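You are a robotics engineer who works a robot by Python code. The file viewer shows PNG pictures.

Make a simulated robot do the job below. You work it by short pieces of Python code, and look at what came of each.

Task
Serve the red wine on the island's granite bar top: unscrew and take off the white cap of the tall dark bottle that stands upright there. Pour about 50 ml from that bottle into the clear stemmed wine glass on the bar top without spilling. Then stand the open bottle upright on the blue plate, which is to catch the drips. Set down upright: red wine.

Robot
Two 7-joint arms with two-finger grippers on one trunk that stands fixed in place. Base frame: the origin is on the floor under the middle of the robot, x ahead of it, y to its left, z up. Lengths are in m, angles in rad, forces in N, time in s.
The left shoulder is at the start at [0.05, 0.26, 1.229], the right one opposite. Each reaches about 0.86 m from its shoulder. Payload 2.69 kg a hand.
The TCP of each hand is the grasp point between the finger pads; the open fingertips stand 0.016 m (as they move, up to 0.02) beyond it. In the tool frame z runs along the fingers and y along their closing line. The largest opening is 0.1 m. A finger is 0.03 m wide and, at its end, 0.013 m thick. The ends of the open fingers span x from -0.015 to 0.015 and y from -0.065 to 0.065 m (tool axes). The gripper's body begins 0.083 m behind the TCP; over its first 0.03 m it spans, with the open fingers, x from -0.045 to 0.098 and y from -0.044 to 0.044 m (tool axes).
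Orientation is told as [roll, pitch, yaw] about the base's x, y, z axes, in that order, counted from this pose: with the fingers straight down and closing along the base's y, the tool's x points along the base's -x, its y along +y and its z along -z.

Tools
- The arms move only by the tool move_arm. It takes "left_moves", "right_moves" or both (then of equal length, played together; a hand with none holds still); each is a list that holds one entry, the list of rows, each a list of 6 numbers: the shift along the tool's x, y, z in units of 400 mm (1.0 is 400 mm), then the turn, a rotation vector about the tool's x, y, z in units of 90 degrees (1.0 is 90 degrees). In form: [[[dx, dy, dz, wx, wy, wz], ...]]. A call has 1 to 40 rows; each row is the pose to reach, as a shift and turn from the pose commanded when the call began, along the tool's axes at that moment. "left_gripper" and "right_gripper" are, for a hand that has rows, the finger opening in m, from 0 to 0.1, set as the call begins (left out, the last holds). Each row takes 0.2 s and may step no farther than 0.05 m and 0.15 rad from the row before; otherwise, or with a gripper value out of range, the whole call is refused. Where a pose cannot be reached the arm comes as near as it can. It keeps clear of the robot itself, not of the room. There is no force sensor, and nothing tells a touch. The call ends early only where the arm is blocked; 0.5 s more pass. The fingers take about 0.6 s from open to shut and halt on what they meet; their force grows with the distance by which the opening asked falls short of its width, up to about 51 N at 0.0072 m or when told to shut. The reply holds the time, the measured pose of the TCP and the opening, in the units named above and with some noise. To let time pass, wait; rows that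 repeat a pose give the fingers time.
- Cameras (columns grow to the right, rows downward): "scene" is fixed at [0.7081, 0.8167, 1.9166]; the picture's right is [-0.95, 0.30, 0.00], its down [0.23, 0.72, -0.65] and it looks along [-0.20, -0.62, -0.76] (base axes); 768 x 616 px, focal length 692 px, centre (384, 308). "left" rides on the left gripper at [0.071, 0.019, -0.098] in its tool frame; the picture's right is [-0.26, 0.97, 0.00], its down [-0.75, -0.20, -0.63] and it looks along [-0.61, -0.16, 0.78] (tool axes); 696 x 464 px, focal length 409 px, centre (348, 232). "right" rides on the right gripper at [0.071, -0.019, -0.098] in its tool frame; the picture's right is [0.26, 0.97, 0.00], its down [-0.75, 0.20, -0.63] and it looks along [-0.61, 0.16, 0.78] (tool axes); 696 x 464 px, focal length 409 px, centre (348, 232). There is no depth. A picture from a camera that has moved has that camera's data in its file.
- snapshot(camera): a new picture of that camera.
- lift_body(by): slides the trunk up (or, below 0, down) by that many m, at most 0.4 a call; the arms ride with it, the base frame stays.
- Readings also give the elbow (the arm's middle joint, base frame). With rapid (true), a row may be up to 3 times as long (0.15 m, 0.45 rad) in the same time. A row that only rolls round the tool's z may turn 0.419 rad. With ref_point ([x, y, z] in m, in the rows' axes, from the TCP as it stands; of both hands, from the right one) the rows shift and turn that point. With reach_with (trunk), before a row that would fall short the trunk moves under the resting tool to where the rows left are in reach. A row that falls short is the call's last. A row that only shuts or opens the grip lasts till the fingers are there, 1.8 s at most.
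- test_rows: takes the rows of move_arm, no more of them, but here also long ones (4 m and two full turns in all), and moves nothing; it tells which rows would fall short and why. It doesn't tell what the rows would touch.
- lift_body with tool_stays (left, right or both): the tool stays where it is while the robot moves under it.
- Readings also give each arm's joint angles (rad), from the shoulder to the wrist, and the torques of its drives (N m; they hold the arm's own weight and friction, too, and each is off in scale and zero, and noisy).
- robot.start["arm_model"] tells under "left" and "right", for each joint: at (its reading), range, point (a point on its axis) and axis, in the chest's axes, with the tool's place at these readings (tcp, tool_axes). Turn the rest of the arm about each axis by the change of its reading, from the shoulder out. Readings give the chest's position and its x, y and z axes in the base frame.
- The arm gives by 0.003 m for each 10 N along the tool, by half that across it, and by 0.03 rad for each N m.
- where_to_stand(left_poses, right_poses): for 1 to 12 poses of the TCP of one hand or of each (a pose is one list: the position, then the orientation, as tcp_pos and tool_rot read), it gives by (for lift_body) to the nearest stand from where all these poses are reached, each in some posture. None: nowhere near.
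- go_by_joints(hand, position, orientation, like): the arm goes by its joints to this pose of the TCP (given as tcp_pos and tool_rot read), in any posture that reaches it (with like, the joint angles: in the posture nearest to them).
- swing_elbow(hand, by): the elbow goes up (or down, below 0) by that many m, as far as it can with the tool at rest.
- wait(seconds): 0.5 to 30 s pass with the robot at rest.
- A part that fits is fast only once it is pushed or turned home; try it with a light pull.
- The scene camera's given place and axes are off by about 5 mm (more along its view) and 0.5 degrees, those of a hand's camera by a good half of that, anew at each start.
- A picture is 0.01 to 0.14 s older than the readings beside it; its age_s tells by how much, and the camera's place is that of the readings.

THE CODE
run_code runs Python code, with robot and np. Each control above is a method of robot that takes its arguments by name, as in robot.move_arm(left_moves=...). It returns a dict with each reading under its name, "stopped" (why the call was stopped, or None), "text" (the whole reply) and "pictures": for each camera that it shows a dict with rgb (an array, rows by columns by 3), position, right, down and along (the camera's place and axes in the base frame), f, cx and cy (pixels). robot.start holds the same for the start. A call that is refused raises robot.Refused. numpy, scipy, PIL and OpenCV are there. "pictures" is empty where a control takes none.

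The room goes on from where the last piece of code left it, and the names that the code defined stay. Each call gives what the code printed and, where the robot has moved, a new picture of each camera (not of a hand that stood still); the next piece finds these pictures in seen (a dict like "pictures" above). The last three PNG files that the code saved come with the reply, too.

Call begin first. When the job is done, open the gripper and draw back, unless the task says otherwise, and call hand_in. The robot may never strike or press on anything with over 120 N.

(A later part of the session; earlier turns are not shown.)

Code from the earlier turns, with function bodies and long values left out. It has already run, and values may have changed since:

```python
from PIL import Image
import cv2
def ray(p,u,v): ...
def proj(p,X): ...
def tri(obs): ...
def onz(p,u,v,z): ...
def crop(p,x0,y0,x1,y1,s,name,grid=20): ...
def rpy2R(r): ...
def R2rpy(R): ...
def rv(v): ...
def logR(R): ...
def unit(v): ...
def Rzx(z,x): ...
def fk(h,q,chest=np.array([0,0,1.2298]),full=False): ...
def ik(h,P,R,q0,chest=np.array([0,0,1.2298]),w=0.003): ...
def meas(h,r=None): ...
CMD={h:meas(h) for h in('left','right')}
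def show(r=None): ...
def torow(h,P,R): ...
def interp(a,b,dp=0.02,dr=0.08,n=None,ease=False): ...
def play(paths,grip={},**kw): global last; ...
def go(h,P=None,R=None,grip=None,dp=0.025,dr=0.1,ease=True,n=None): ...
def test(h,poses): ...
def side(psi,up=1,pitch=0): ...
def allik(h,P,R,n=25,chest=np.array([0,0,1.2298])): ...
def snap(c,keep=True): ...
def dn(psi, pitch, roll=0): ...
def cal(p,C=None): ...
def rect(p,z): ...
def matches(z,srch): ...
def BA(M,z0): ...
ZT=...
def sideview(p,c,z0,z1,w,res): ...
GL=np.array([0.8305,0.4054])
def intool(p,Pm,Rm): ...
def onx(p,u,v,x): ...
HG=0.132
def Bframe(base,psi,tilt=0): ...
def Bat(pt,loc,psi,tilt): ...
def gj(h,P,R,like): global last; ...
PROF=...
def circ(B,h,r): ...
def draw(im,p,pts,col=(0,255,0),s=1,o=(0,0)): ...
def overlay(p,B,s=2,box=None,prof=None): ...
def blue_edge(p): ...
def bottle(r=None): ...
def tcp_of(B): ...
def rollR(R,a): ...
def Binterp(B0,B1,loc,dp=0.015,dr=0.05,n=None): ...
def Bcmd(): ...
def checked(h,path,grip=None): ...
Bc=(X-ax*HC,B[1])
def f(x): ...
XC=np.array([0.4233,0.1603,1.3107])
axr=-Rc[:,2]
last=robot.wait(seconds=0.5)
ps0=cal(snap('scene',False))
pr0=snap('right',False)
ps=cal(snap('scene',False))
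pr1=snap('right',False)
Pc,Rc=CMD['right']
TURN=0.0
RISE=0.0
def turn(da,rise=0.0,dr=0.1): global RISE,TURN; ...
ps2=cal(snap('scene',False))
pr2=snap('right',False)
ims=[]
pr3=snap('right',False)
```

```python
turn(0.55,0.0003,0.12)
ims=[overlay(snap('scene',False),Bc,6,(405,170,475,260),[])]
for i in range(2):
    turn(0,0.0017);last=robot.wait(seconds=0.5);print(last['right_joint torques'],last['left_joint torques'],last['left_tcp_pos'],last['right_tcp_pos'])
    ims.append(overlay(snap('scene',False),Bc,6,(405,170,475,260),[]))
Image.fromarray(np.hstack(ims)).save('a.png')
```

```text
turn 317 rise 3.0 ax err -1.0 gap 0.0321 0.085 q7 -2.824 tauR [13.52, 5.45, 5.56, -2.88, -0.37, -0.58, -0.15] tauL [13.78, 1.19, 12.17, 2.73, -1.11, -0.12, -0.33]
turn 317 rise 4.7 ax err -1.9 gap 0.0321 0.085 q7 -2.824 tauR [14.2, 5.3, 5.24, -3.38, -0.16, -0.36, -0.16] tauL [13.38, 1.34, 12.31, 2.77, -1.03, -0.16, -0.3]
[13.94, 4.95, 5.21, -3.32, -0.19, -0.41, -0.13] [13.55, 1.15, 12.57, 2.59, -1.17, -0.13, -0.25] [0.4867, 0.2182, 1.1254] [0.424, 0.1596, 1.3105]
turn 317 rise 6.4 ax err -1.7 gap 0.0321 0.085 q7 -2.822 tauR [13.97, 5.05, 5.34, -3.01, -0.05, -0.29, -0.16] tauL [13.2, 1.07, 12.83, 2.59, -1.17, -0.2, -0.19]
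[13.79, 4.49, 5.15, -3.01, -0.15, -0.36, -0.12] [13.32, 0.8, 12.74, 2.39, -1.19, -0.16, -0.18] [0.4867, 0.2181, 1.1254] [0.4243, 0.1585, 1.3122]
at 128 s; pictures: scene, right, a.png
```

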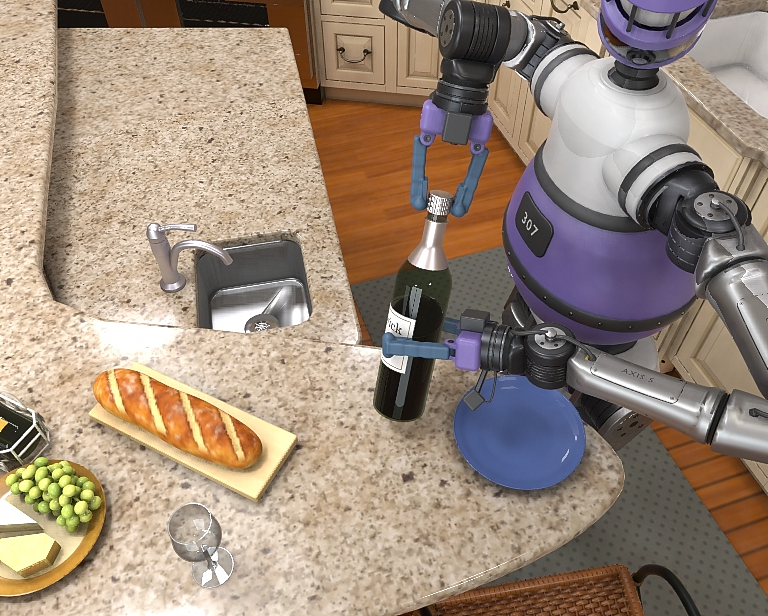

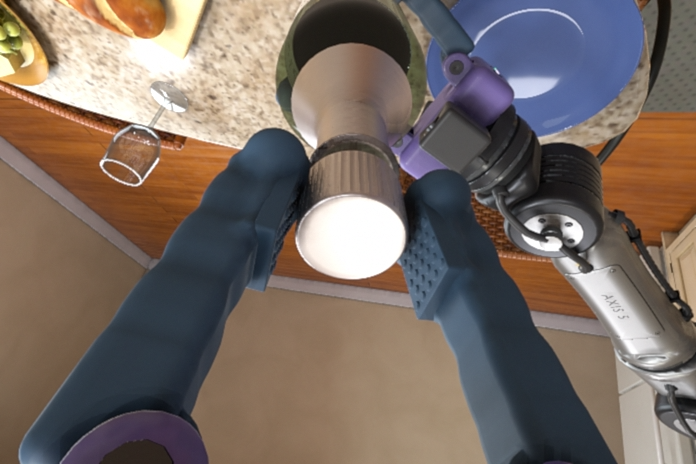

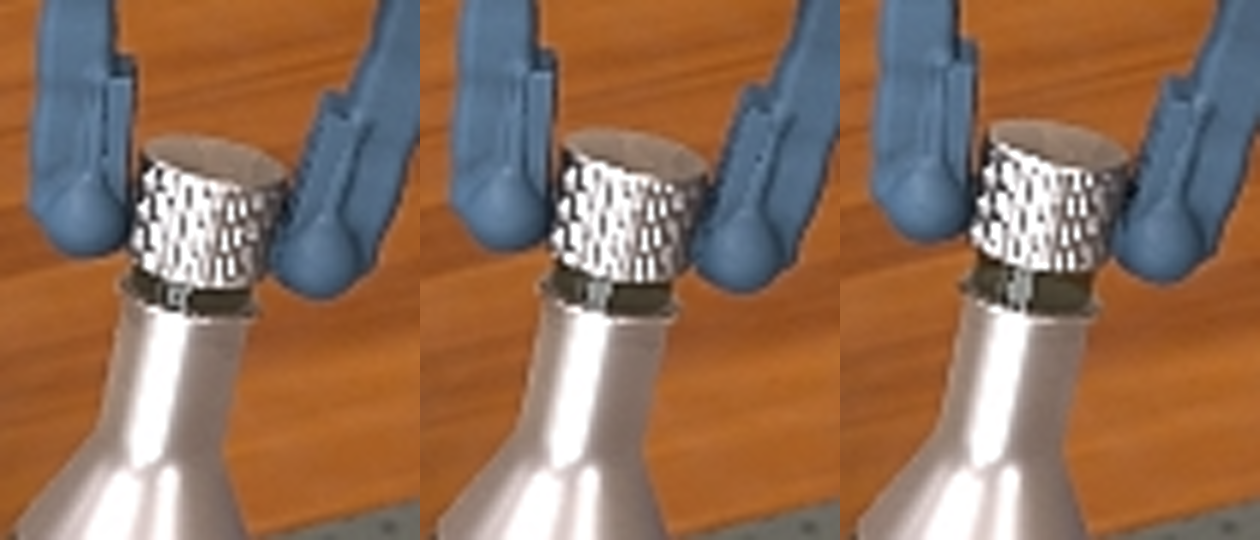

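```python
t0=np.array(last['left_joint torques'])
for d in(0.003,0.004,0.008,0.012,0.03):
    turn(0,d)
    if np.abs(np.array(last['left_joint torques'])-t0).max()>3: print('load');break
ps=cal(snap('scene',False));pr=cal(snap('right',False))
Image.fromarray(overlay(ps,bottle(),6,(390,130,490,280),[])).save('a.png')
```

```text
turn 317 rise 9.4 ax err -0.6 gap 0.0321 0.085 q7 -2.824 tauR [14.19, 4.4, 5.42, -3.5, -0.08, -0.32, -0.09] tauL [12.96, 1.25, 12.81, 2.45, -1.14, -0.15, -0.17]
turn 317 rise 13.4 ax err -0.7 gap 0.0321 0.085 q7 -2.824 tauR [13.73, 5.41, 5.16, -2.9, -0.18, -0.43, -0.08] tauL [12.93, 1.09, 12.93, 2.45, -1.13, -0.23, -0.18]
turn 317 rise 21.4 ax err -0.5 gap 0.0321 0.085 q7 -2.826 tauR [13.98, 4.32, 5.2, -3.27, -0.03, -0.21, -0.2] tauL [13.43, 1.28, 12.55, 2.5, -1.02, -0.28, -0.17]
turn 317 rise 33.4 ax err -0.7 gap 0.0321 0.085 q7 -2.833 tauR [13.71, 5.19, 5.09, -3.07, -0.05, -0.26, -0.15] tauL [13.63, 1.06, 12.56, 2.39, -0.99, -0.27, -0.18]
turn 317 rise 63.4 ax err 0.1 gap 0.0321 0.085 q7 -2.85 tauR [13.24, 5.45, 4.76, -3.25, -0.03, -0.32, -0.17] tauL [13.58, 1.28, 12.57, 2.46, -1.0, -0.24, -0.17]
at 133 s; pictures: scene, right, a.png
```

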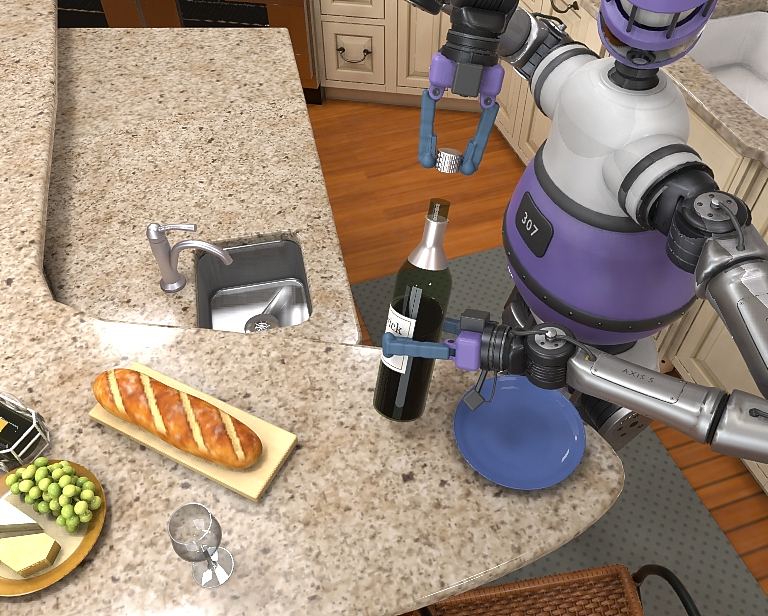

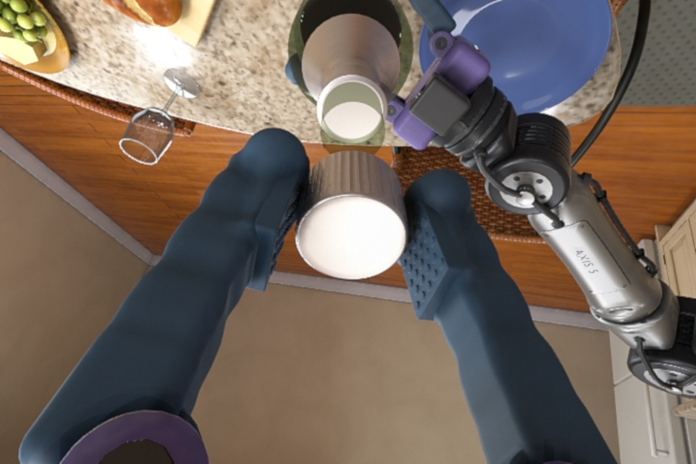

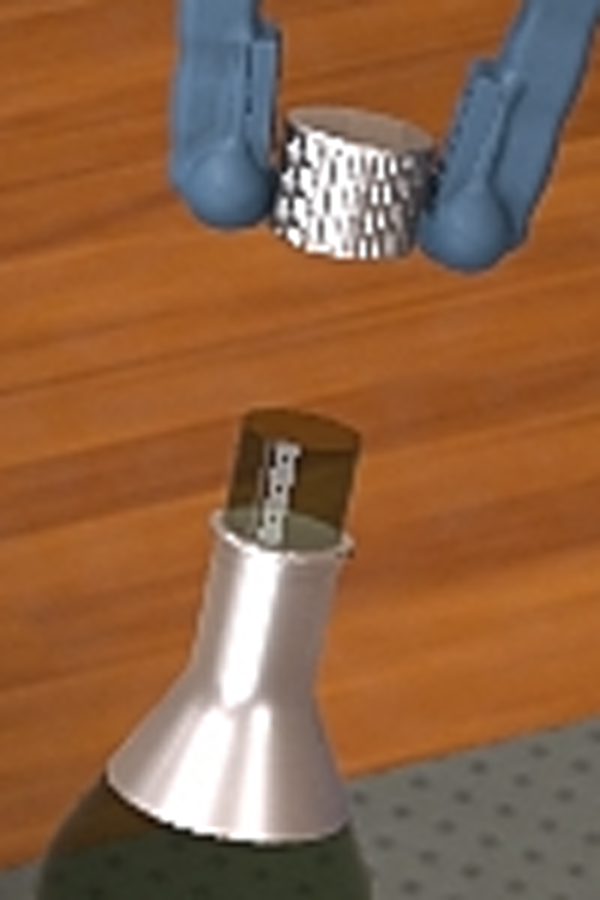

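```python
turn(0,0.03)
B1=Bat([0.60,0.42,1.14],[0,0,HG],0,0)
checked('left',Binterp(Bcmd(),B1,[0,0,HG]));show()
ps=cal(snap('scene',False))
print([onz(ps,u,v,ZT) for u,v in[(360,346),(400,349),(440,356),(470,363)]])
CAPXY=np.array([0.468,0.198])
Rd=dn(20,90)
for z in(1.15,1.05,0.993):
    print(ik('right',np.r_[CAPXY,z],Rd,np.array(last['right_joint angles'])))
T=(np.r_[CAPXY,1.08],Rd)
print(test('right',interp(CMD['right'],T,0.04,0.15)+interp(T,(np.r_[CAPXY,0.993],Rd),0.04,0.15)))
im=overlay(ps,Bc,3,(330,280,600,500),[]);draw(im,ps,circ((np.r_[CAPXY,ZT],np.eye(3)),0,0.0165),s=3,o=(330,280));Image.fromarray(im).save('a.png')
```

```text
turn 317 rise 93.4 ax err -1.4 gap 0.0321 0.085 q7 -2.868 tauR [12.9, 4.75, 4.32, -3.3, -0.02, -0.32, -0.12] tauL [13.66, 1.02, 12.49, 2.53, -0.96, -0.29, -0.19]
t 141.0 stopped None chest [0.0005, 0.0005, 1.233]
  left [0.6088 0.4198 1.1394] rpy [-0.002, -1.398, -0.01] gap 0.085 err mm [ 0.4 -0.4 -0.4] deg [ 0.04 -0.17 -0.36]
     q [1.388, 1.381, -1.546, 1.962, 0.024, -0.571, 1.545] elbow [0.1309, 0.5795, 1.22] tau [17.1, 2.24, 14.92, 1.08, -1.89, 0.13, -0.05]
  right [0.3987 0.1311 1.3927] rpy [-0.139, -0.408, 1.187] gap 0.0321 err mm [ 0.7 -0.9 -0.1] deg [-0.04  0.23  0.  ]
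     q [2.244, -0.058, -1.283, 1.215, -1.23, 1.62, -2.861] elbow [0.304, -0.2226, 1.4407] tau [12.76, 5.12, 4.41, -3.32, -0.06, -0.35, -0.12]
[array([0.5307, 0.1063, 0.9703]), array([0.4679, 0.134 , 0.9703]), array([0.4086, 0.1693, 0.9703]), array([0.3661, 0.1988, 0.9703])]
(array([ 1.8635, -0.4014, -1.5715,  0.8065, -1.2977,  1.6415, -2.2688]), np.float64(0.016775190818263196))
(array([ 1.6331, -0.4014, -1.5742,  0.8549, -1.5107,  1.5667, -2.2338]), np.float64(0.011079649282847492))
(array([ 1.4972, -0.4014, -1.5754,  0.8536, -1.639 ,  1.5234, -2.2345]), np.float64(0.011219450455698008))
right hand would fall short: row 9, 10, 11, 12 (row 9: joint 2 at its end (1 is at the shoulder); short by 0.025 m and 0.07 rad; no clear posture reaches the last pose from here; it does with the tool turned by [0.244, 0.087, 0.0] rad about the base axes; with reach_with the robot looks for a place from which the rows are in reach)
at 141 s; pictures: scene, right, left, a.png
```

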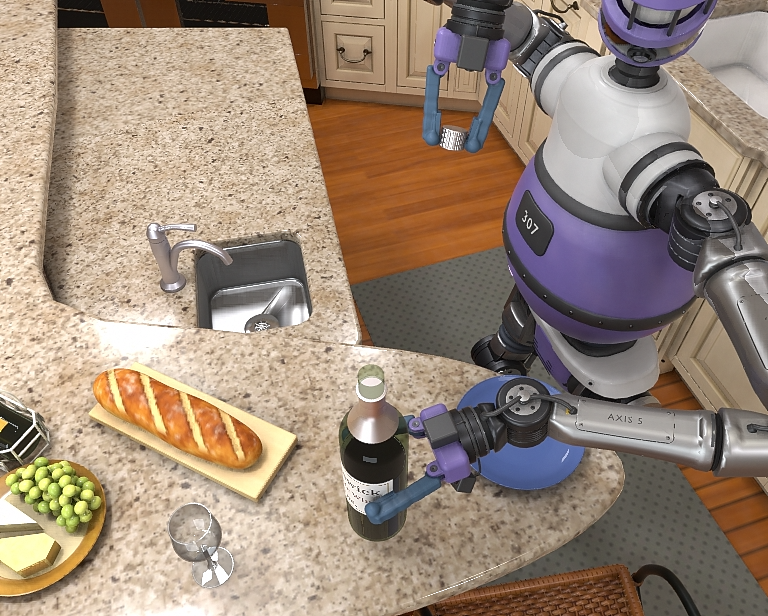

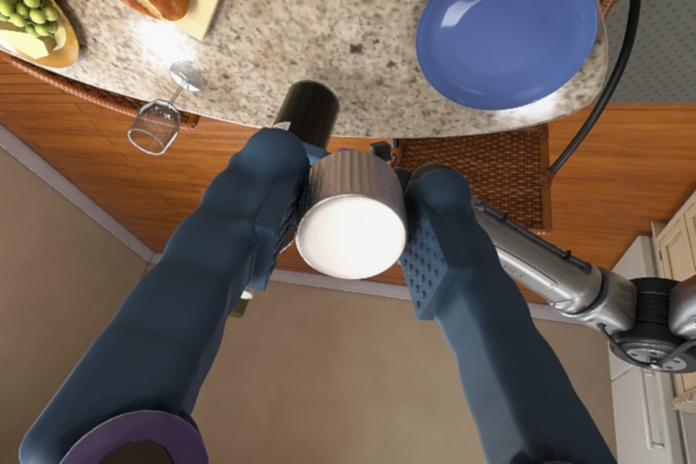

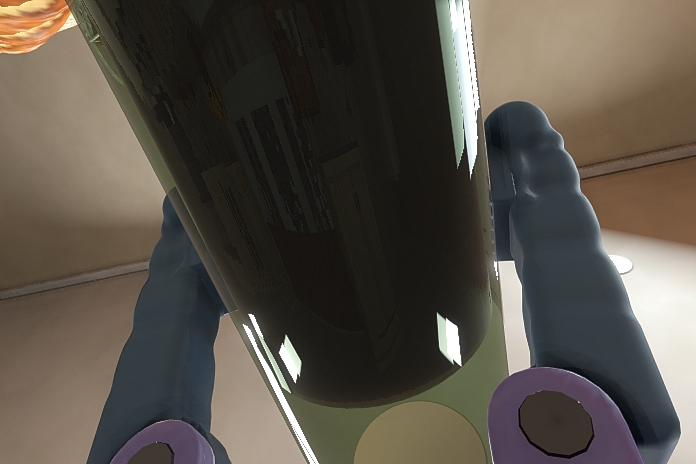

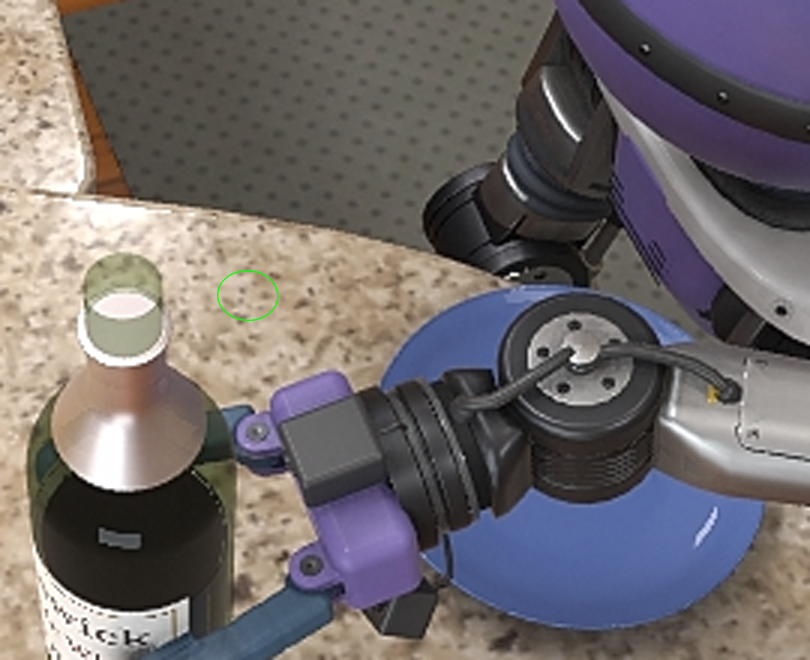

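```python
edge=np.array([[0.60,0.075],[0.531,0.106],[0.468,0.134],[0.409,0.169],[0.366,0.199]])
def edist(p):
    d=[]
    for a,b in zip(edge[:-1],edge[1:]):
        t=np.clip((p-a)@(b-a)/((b-a)@(b-a)),0,1);d.append(np.linalg.norm(p-a-t*(b-a)))
    return min(d)
for xy in([0.45,0.185],[0.47,0.175],[0.49,0.165],[0.51,0.155],[0.46,0.18],[0.48,0.18]):
    for pit in(90,85):
        Rd=dn(40,pit);T=(np.r_[xy,1.06],Rd)
        print(xy,pit,'edge %.3f'%edist(np.array(xy)),np.round(ik('right',np.r_[xy,0.993],Rd,np.array(last['right_joint angles']))[0],2),test('right',interp(CMD['right'],T,0.04,0.15)+interp(T,(np.r_[xy,0.993],Rd),0.04,0.15))[:150])
```

```text
[0.45, 0.185] 90 edge 0.035 [ 1.62 -0.39 -1.77  0.93 -1.4   1.42 -2.54] every row is in reach
[0.45, 0.185] 85 edge 0.035 [ 1.64 -0.34 -1.78  1.06 -1.45  1.33 -2.46] every row is in reach
[0.47, 0.175] 90 edge 0.036 [ 1.61 -0.38 -1.76  0.88 -1.41  1.44 -2.6 ] every row is in reach
[0.47, 0.175] 85 edge 0.036 [ 1.63 -0.32 -1.78  1.01 -1.45  1.34 -2.52] every row is in reach
[0.49, 0.165] 90 edge 0.037 [ 1.6  -0.37 -1.75  0.82 -1.42  1.45 -2.66] every row is in reach
[0.49, 0.165] 85 edge 0.037 [ 1.62 -0.31 -1.77  0.96 -1.46  1.35 -2.58] every row is in reach
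[0.51, 0.155] 90 edge 0.036 [ 1.58 -0.37 -1.74  0.74 -1.43  1.46 -2.73] every row is in reach
[0.51, 0.155] 85 edge 0.036 [ 1.61 -0.3  -1.76  0.9  -1.46  1.36 -2.64] every row is in reach
[0.46, 0.18] 90 edge 0.035 [ 1.62 -0.39 -1.77  0.9  -1.4   1.43 -2.57] every row is in reach
[0.46, 0.18] 85 edge 0.035 [ 1.64 -0.33 -1.78  1.04 -1.45  1.34 -2.49] every row is in reach
[0.48, 0.18] 90 edge 0.046 [ 1.51 -0.4  -1.6   0.8  -1.6   1.52 -2.64] every row is in reach
[0.48, 0.18] 85 edge 0.046 [ 1.62 -0.35 -1.77  0.93 -1.45  1.35 -2.56] every row is in reach
at 141 s; pictures: scene
```

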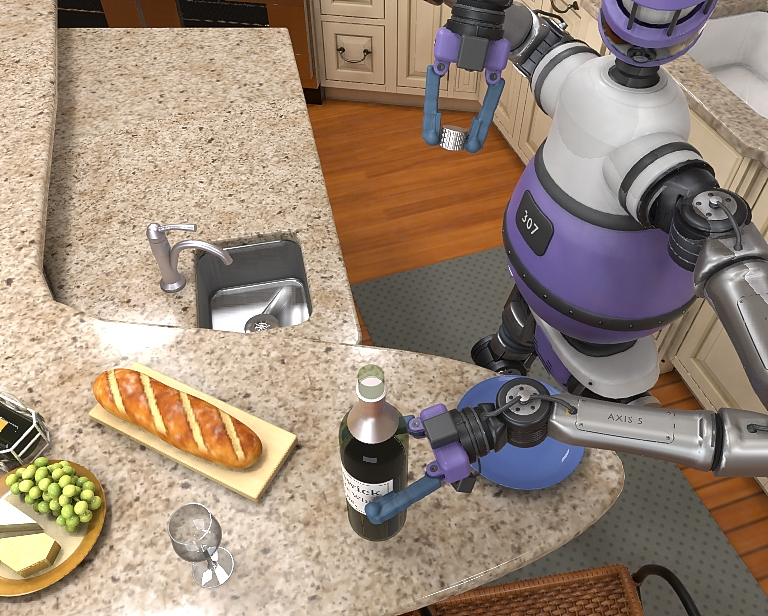

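```python
CAPXY=np.array([0.48,0.18]);Rd=dn(40,88.5)
checked('right',interp(CMD['right'],(np.r_[CAPXY,1.06],Rd),0.03,0.1,ease=True))
checked('right',interp(CMD['right'],(np.r_[CAPXY,1.003],Rd),0.015,0.1,ease=True));last=robot.wait(seconds=0.5);show()
ps=cal(snap('scene',False));P,R=meas('right')
im=overlay(ps,(P,R),7,(360,310,470,410),[(-0.003,0.0165),(0.022,0.0165)]);Image.fromarray(im).save('a.png')
```

```text
t 147.1 stopped None chest [0.0005, 0.0004, 1.2321]
  left [0.6085 0.4198 1.1399] rpy [0.0, -1.398, -0.012] gap 0.085 err mm [ 0.1 -0.4  0.1] deg [ 0.06 -0.17 -0.36]
     q [1.393, 1.382, -1.546, 1.963, 0.033, -0.572, 1.536] elbow [0.1292, 0.5813, 1.2182] tau [16.92, 2.39, 14.94, 0.86, -1.88, 0.12, -0.02]
  right [0.4791 0.18   1.0026] rpy [0.003, -0.028, 0.698] gap 0.0321 err mm [-0.9  0.  -0.4] deg [ 0.2   0.03 -0.  ]
     q [1.635, -0.389, -1.78, 0.853, -1.382, 1.408, -2.616] elbow [0.3458, -0.1183, 1.2489] tau [16.61, 1.36, 4.31, -1.53, 0.22, 0.05, -0.16]
at 147 s; pictures: scene, right, a.png
```

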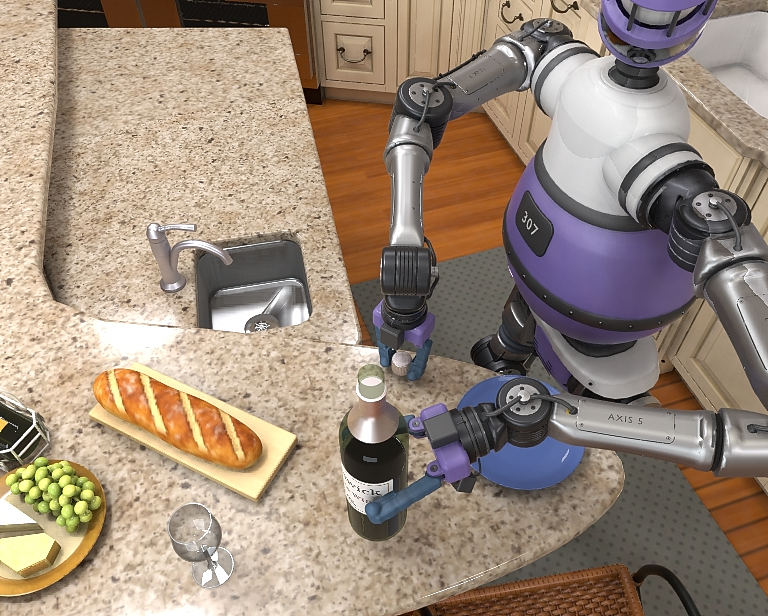

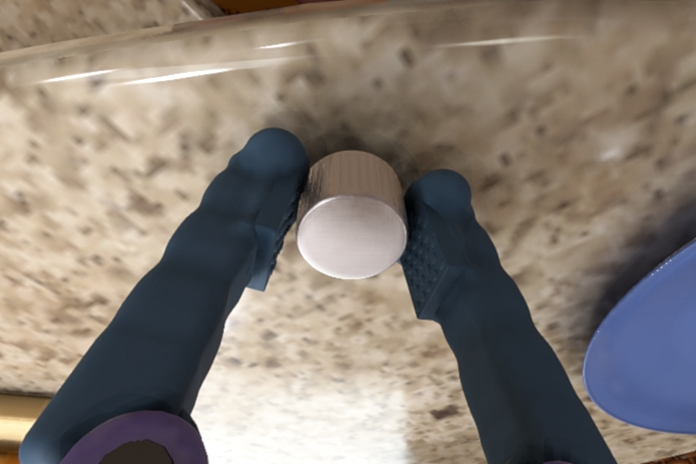

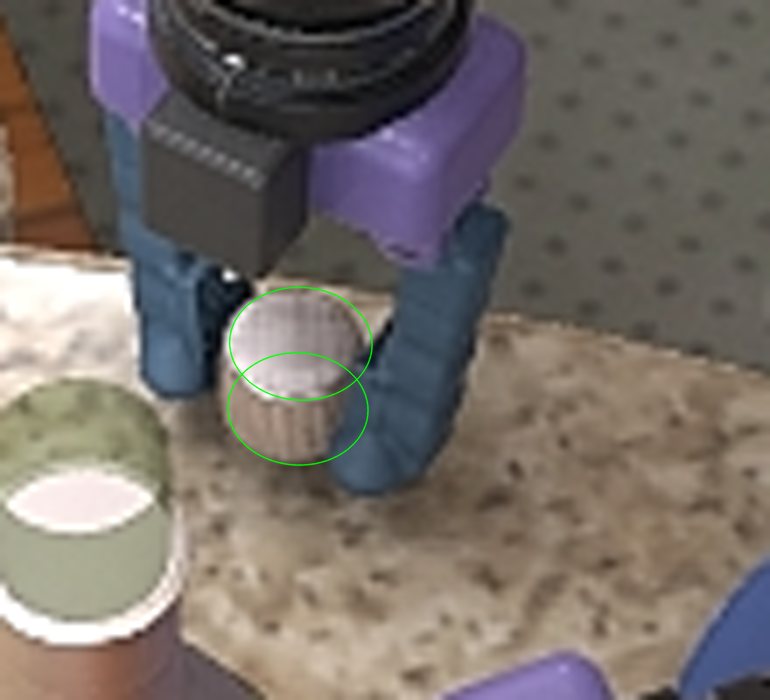

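```python
t0=np.array(last['right_joint torques'])
for z in(0.996,0.994,0.9925,0.9912,0.990):
    go('right',np.r_[CAPXY,z],dp=0.004);last=robot.wait(seconds=0.5)
    t=np.array(last['right_joint torques']);print(z,last['right_tcp_pos'],t)
    if t[0]<t0[0]-1.3: print('contact');break
```

```text
0.996 [0.4811, 0.1803, 0.9944] [16.54  0.99  4.08 -1.29  0.21  0.01 -0.14]
0.994 [0.48, 0.1807, 0.9919] [16.36  0.92  4.23 -1.25  0.21  0.03 -0.13]
0.9925 [0.4785, 0.1813, 0.9903] [16.4   0.69  4.29 -1.3   0.21  0.04 -0.16]
0.9912 [0.4791, 0.1805, 0.9899] [16.39  1.02  4.29 -1.19  0.18  0.03 -0.16]
0.99 [0.4788, 0.1805, 0.9896] [15.    1.21  3.15 -1.28  0.05  0.07 -0.11]
contact
at 153 s; pictures: scene, right
```

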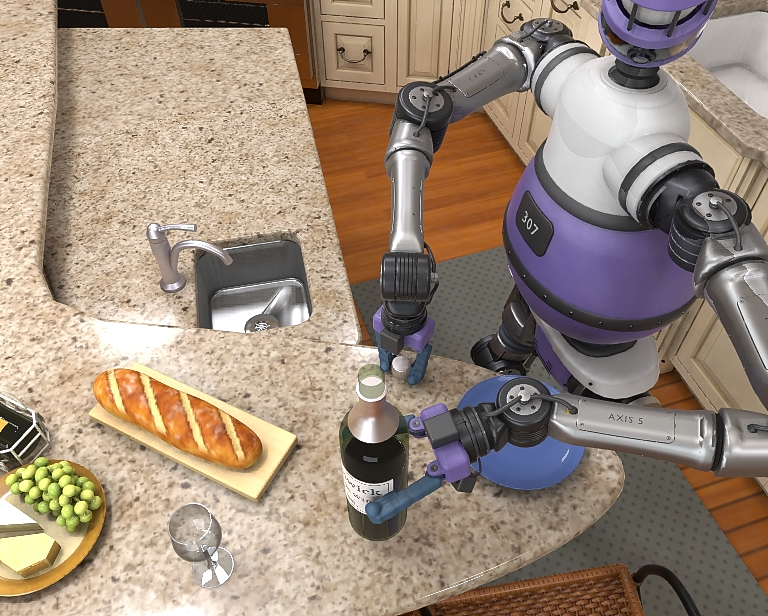

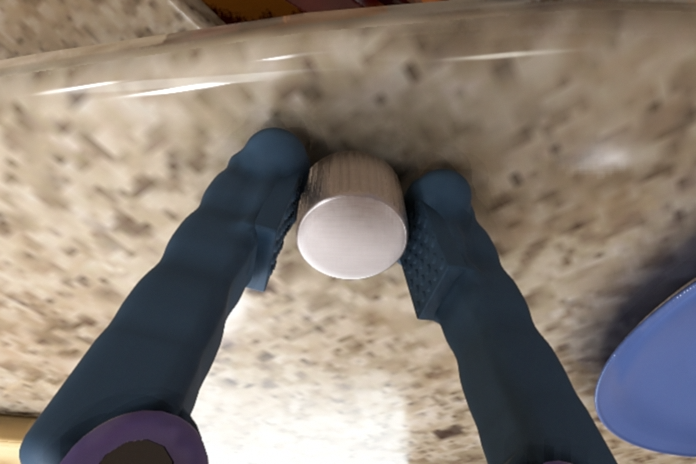

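```python
go('right',np.r_[CAPXY,0.9908],n=2)
go('right',grip=0.04,n=4);go('right',grip=0.07,n=3)
checked('right',interp(CMD['right'],(np.r_[0.475,0.17,1.09],Rd),0.02,0.1,ease=True))
a=snap('right',False)
OBS=(np.array([0.648,0.255,1.10]),dn(41,33))
mid=(np.array([0.56,0.19,1.15]),dn(41,55))
checked('right',interp(CMD['right'],mid,0.03,0.1)+interp(mid,OBS,0.02,0.08),0.1);last=robot.wait(seconds=0.6);show()
pr=cal(snap('right',False));EMPTY=pr
Image.fromarray(a['rgb']).save('a.png')
Image.fromarray(sideview(pr,GL,0.96,1.16,0.06,0.0002)).save('b.png');print(pr['position'])
```

```text
t 161.3 stopped None chest [0.0029, -0.0001, 1.2335]
  left [0.6082 0.4211 1.1391] rpy [0.0, -1.398, -0.012] gap 0.085 err mm [-0.2  0.9 -0.7] deg [ 0.06 -0.17 -0.36]
     q [1.384, 1.382, -1.545, 1.963, 0.021, -0.571, 1.546] elbow [0.1273, 0.5779, 1.2188] tau [17.08, 2.75, 14.85, 1.09, -1.85, 0.06, -0.05]
  right [0.6505 0.2546 1.0994] rpy [0.003, -0.987, 0.717] gap 0.1 err mm [ 2.5 -0.4 -0.6] deg [-0.22  0.4   0.22]
     q [1.641, -0.344, -1.817, 0.764, -1.927, 0.559, -2.41] elbow [0.351, -0.1295, 1.2503] tau [17.8, 1.03, 4.07, -1.66, -0.13, -0.65, -0.09]
[0.5744 0.1613 1.0907]
at 161 s; pictures: scene, right, a.png, b.png
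```

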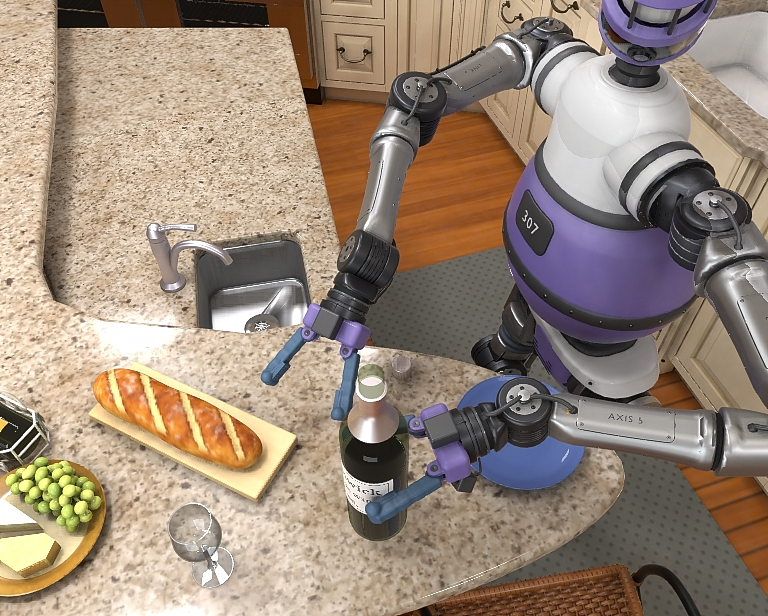

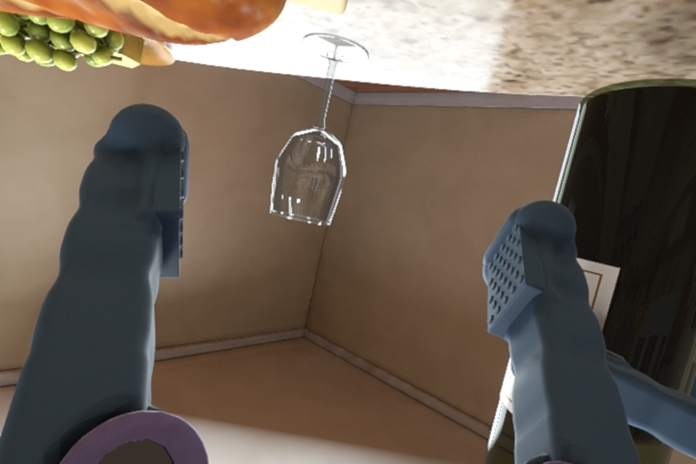

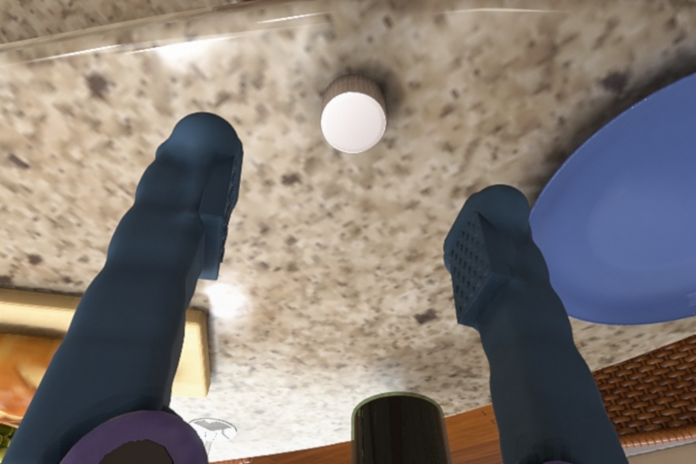

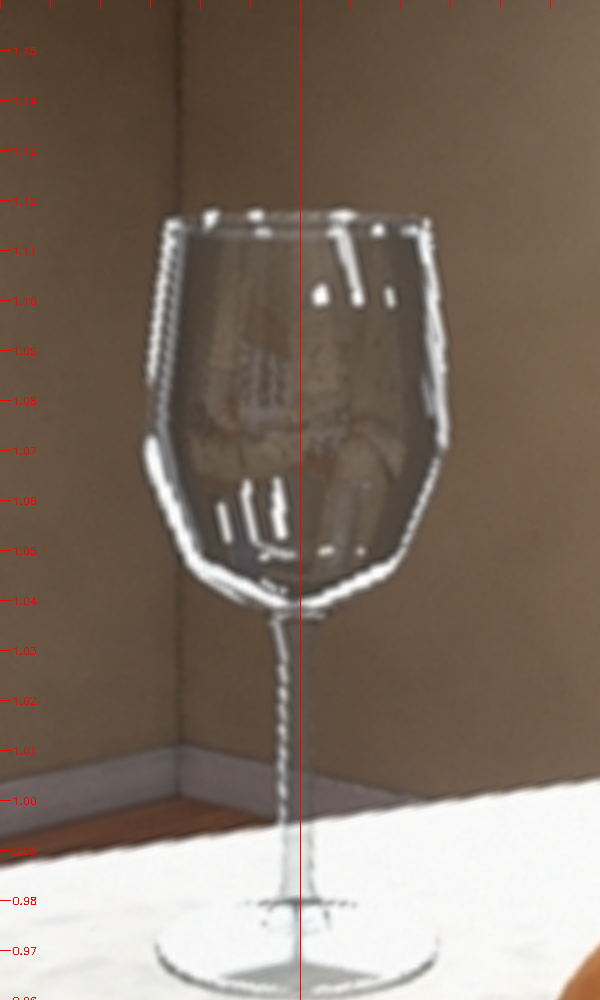

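```python
ps=cal(snap('scene',False));LEV0=cal(snap('left',False));B_LEV0=bottle()
PROF2=[(0.245,0.0275),(0.308,0.016),(0.335,0.0138)]
Image.fromarray(overlay(ps,bottle(),8,(335,355,410,450),PROF2)).save('a.png')
Image.fromarray(overlay(LEV0,bottle(),3,(230,280,530,464),[(0.159,0.036),(0.245,0.0275)])).save('b.png')
def bottle_model(rb=0.0362,rn=0.0115,h0=0.006,lev=0.1595):
    hs=np.arange(h0+0.00025,0.335,0.0005);r=np.interp(hs,[0,0.22,0.231,0.273,0.335],[rb,rb,rb-0.0035,rn,rn])
    V0=np.sum(np.pi*r[hs<lev]**2)*0.0005
    def Vret(t,head=0):
        t=np.radians(t);zl=0.335*np.cos(t)-rn*np.sin(t)+head;d=np.clip((zl-hs*np.cos(t))/np.sin(t)/r,-1,1)
        return np.sum(r**2*(np.pi-np.arccos(d)+d*np.sqrt(1-d*d)))*0.0005
    return V0,Vret
V0,Vret=bottle_model();print('V0',V0*1e6)
for t in range(70,88):print(t,round((V0-Vret(t))*1e6),round((V0-Vret(t,0.003))*1e6))
```

```text
V0 631.9393419149272
70 -367 -374
71 -362 -372
72 -355 -367
73 -348 -362
74 -339 -355
75 -328 -346
76 -315 -335
77 -299 -322
78 -280 -307
79 -258 -288
80 -230 -264
81 -194 -234
82 -150 -196
83 -97 -148
84 -39 -92
85 23 -33
86 86 30
87 150 93
at 161 s; pictures: a.png, b.png
```

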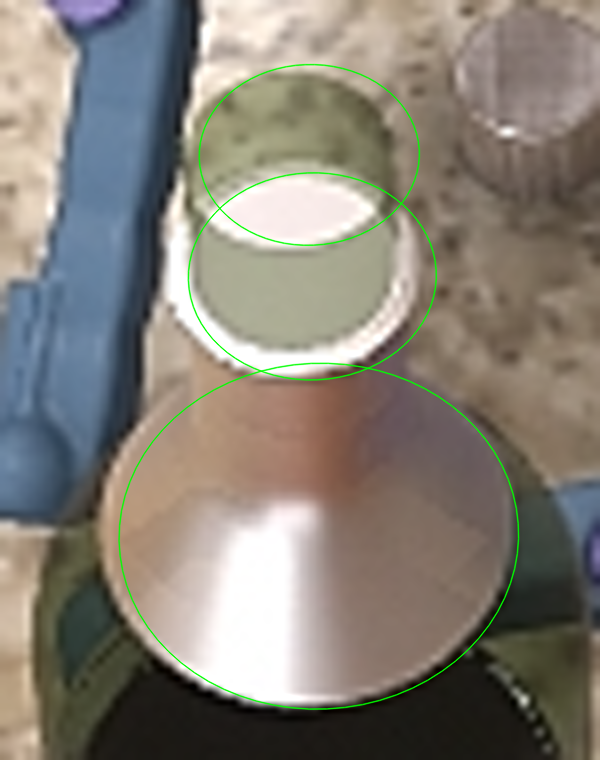

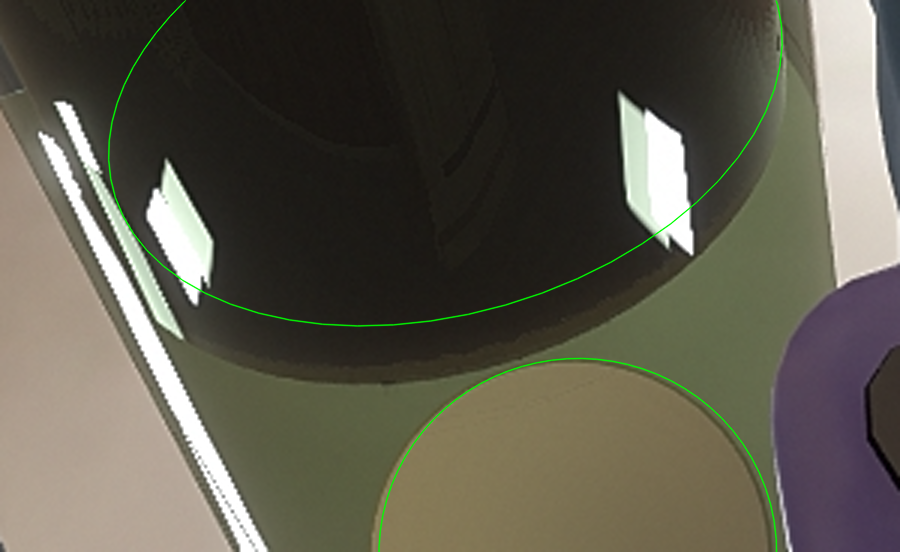

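```python
PSI=40.;LIP=np.array([0,-0.0125,0.335]);RIM=1.1152
adir=np.array([np.sin(np.radians(PSI)),-np.cos(np.radians(PSI)),0]);ndir=np.array([np.cos(np.radians(PSI)),np.sin(np.radians(PSI)),0])
CORR=np.zeros(3);BACK=0.009
def Bpour(t):
    if t>=70:
        lip=np.r_[GL,RIM]-adir*BACK+[0,0,np.interp(t,[70,76,80,82],[0.057,0.03,0.015,0.012])]+CORR
        return Bat(lip,LIP,PSI,t)
    B=Bpour(70);g=B[0]+B[1]@[0,0,HG];g[2]=np.interp(t,[0,45,70],[1.15,1.15,g[2]])
    return Bat(g,[0,0,HG],PSI,t)
def tiltof(B): return np.degrees(np.arccos(B[1][2,2]))
for t in(0,20,45,60,70,76,80,85,88):
    B=Bpour(t);pts=np.vstack([circ(B,h,np.interp(h,PROF[:,0],PROF[:,1]) if h<0.31 else 0.0138) for h in np.arange(0,0.3351,0.005)])
    rr=np.linalg.norm(pts[:,:2]-GL,axis=1);dg=np.hypot(np.maximum(rr-0.03,0),np.maximum(pts[:,2]-RIM,0)).min()
    print(t,'tcp',tcp_of(B)[0],'lowest %.3f'%pts[:,2].min(),'to glass %.3f'%dg)
path=Binterp(Bcmd(),Bpour(0),[0,0,HG]);print(len(path))
print(test('left',path[::3]+[tcp_of(Bpour(t)) for t in np.arange(0,91,6)]))
checked('left',path)
def tiltpath(t0,t1,step=2.5):
    n=max(1,int(np.ceil(abs(t1-t0)/step*1.5)));s=np.arange(1,n+1)/n;s=3*s**2-2*s**3
    return [tcp_of(Bpour(t0+(t1-t0)*x)) for x in s]
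checked('left',tiltpath(0,60,3));TH=60;show()
pr=cal(snap('right',False));ps=cal(snap('scene',False))
Image.fromarray(overlay(pr,bottle(),2,None,PROF2)[::-1,::-1]).save('a.png')
```

```text
0 tcp [0.7056 0.5673 1.1498] lowest 1.018 to glass 0.135
20 tcp [0.7056 0.5673 1.1499] lowest 1.014 to glass 0.136
45 tcp [0.7056 0.5673 1.15  ] lowest 1.031 to glass 0.109
60 tcp [0.7056 0.5673 1.1288] lowest 1.031 to glass 0.077
70 tcp [0.7056 0.5673 1.1147] lowest 1.034 to glass 0.045
76 tcp [0.7024 0.5711 1.1084] lowest 1.039 to glass 0.022
80 tcp [0.7011 0.5727 1.1075] lowest 1.046 to glass 0.010
85 tcp [0.7003 0.5736 1.1222] lowest 1.072 to glass 0.009
88 tcp [0.7003 0.5736 1.1328] lowest 1.089 to glass 0.010
21
every row is in reach
t 172.1 stopped None chest [0.0005, 0.0011, 1.2412]
  left [0.7055 0.5674 1.1293] rpy [1.462, -0.519, -0.67] gap 0.085 err mm [-0.1  0.1  0.5] deg [-0.25 -0.12 -0.05]
     q [1.491, 0.895, -1.733, 1.255, 0.033, -1.196, 0.728] elbow [0.2722, 0.5056, 1.2229] tau [24.27, 0.62, 10.86, -1.55, -3.43, -0.56, -0.24]
  right [0.6503 0.2551 1.0991] rpy [0.003, -0.987, 0.717] gap 0.1 err mm [ 2.3  0.1 -0.9] deg [-0.22  0.4   0.22]
     q [1.628, -0.347, -1.826, 0.763, -1.941, 0.548, -2.396] elbow [0.3519, -0.1303, 1.2546] tau [17.93, 0.95, 3.96, -1.75, -0.17, -0.63, -0.12]
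at 172 s; pictures: scene, left, a.png
```

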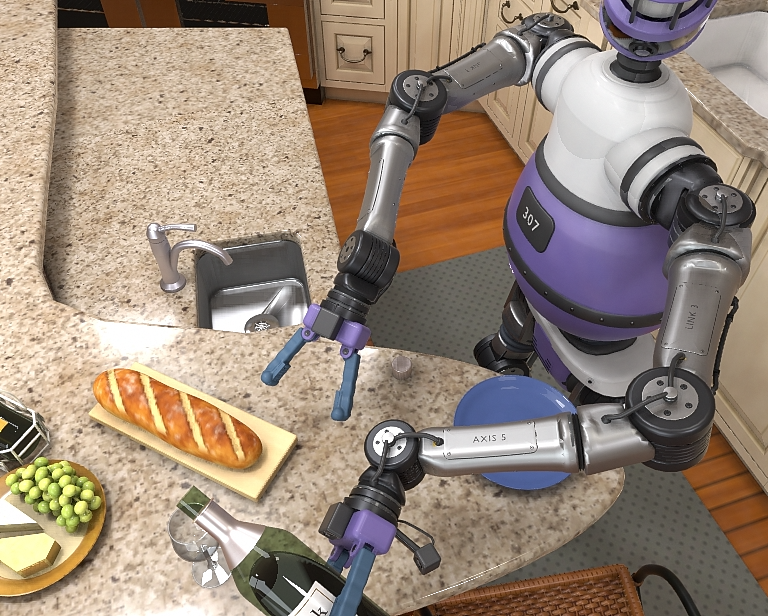

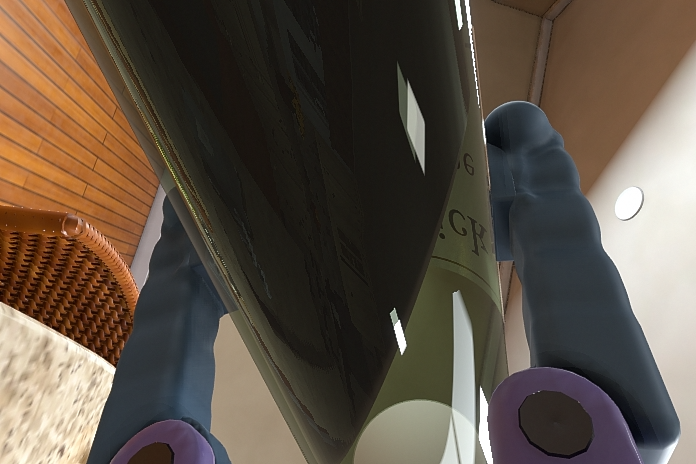

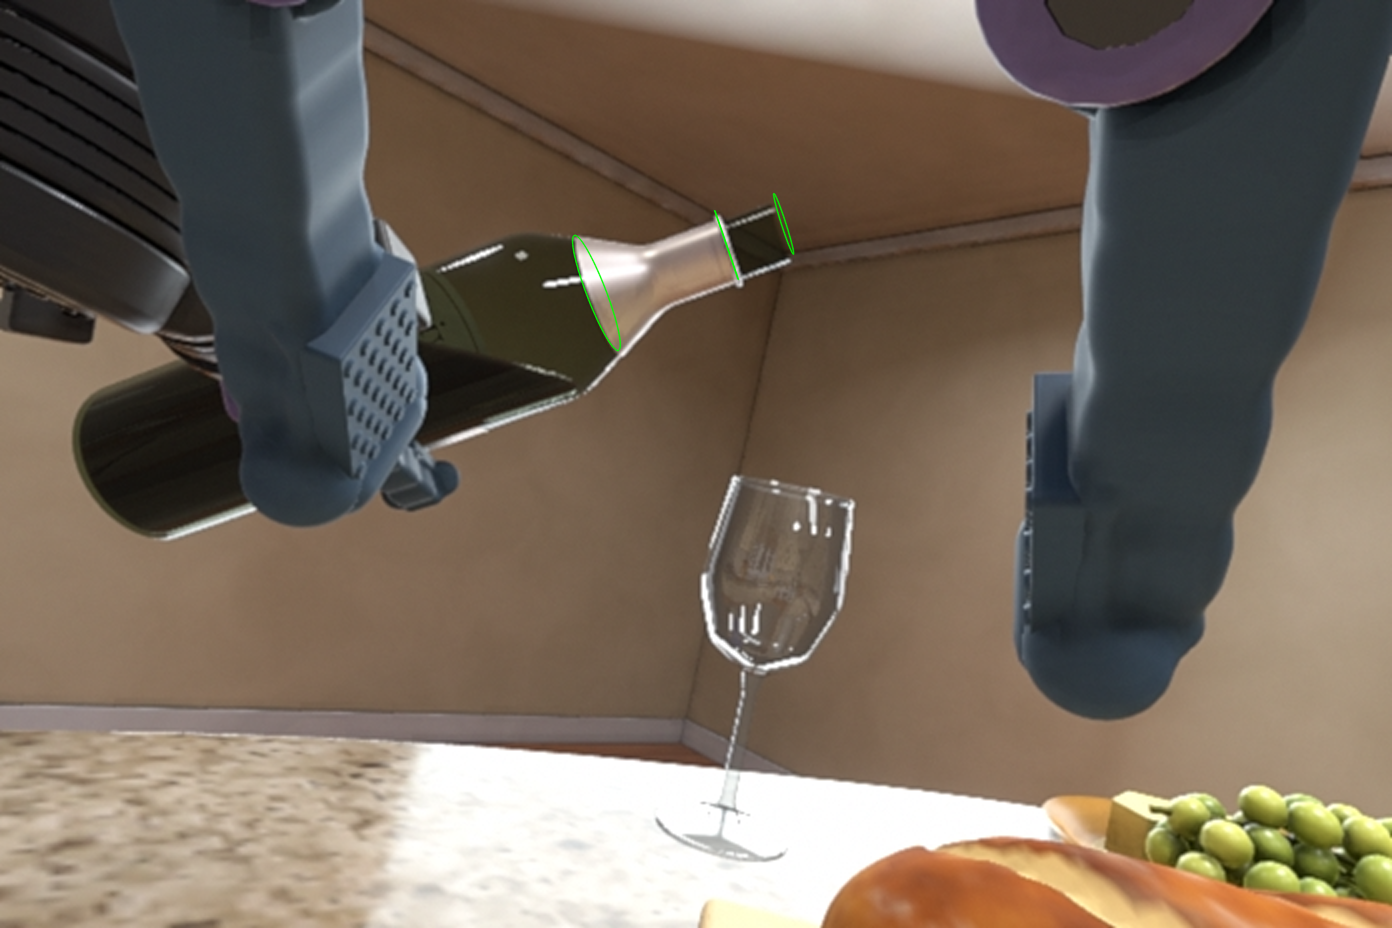

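```python
checked('left',tiltpath(60,76,1.5));TH=76;last=robot.wait(seconds=1);show();print('tilt',tiltof(bottle()))
def planeview(p,org,e,a0,a1,z0,z1,res,marks=True):
    a,z=np.meshgrid(np.arange(a0,a1,res),np.arange(z1,z0,-res))
    G=np.r_[org,0]+a[...,None]*e+z[...,None]*np.array([0,0,1])
    uv=proj(p,G.reshape(-1,3)).reshape(*a.shape,2).astype(np.float32)
    im=cv2.remap(p['rgb'],uv[...,0]-.5,uv[...,1]-.5,cv2.INTER_CUBIC)
    if marks:
        for zz in np.arange(np.ceil(z0*100),z1*100)/100:
            Y=int(round((z1-zz)/res));cv2.line(im,(0,Y),(10,Y),(255,255,0),1);cv2.putText(im,'%.2f'%zz,(12,Y+4),0,0.35,(255,255,0),1)
        for aa in np.arange(np.ceil(a0*100),a1*100)/100:
            X=int(round((aa-a0)/res));cv2.line(im,(X,0),(X,8 if abs(aa)>1e-6 else 25),(255,255,0),1)
    return im
pr=cal(snap('right',False));ps=cal(snap('scene',False))
Image.fromarray(planeview(pr,GL,adir,-0.2,0.05,1.02,1.2,0.0002)).save('a.png')
im=overlay(ps,bottle(),9,(150,470,260,580),[(0.308,0.016),(0.335,0.0125)]);draw(im,ps,circ((np.r_[GL,RIM],np.eye(3)),0,0.026),(255,0,0),9,(150,470))
Image.fromarray(im).save('b.png');B=bottle();print('lip',B[0]+B[1]@LIP)
```

```text
t 176.3 stopped None chest [0.0006, 0.0011, 1.2412]
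  left [0.7024 0.5721 1.1081] rpy [1.515, -0.241, -0.693] gap 0.085 err mm [-0.   1.  -0.3] deg [-0.29  0.21 -0.17]
     q [1.477, 0.876, -1.803, 1.229, -0.012, -1.218, 0.553] elbow [0.275, 0.4968, 1.2161] tau [24.82, 1.2, 10.6, -1.97, -3.29, -0.95, -0.25]
  right [0.6486 0.2558 1.0981] rpy [0.003, -0.987, 0.717] gap 0.1 err mm [ 0.6  0.8 -1.9] deg [-0.22  0.4   0.22]
     q [1.628, -0.347, -1.826, 0.763, -1.941, 0.548, -2.396] elbow [0.3519, -0.1303, 1.2546] tau [17.92, 0.74, 3.98, -1.82, -0.12, -0.65, -0.14]
tilt 75.90980061361454
lip [0.8243 0.4131 1.1453]
at 176 s; pictures: scene, left, a.png, b.png
```

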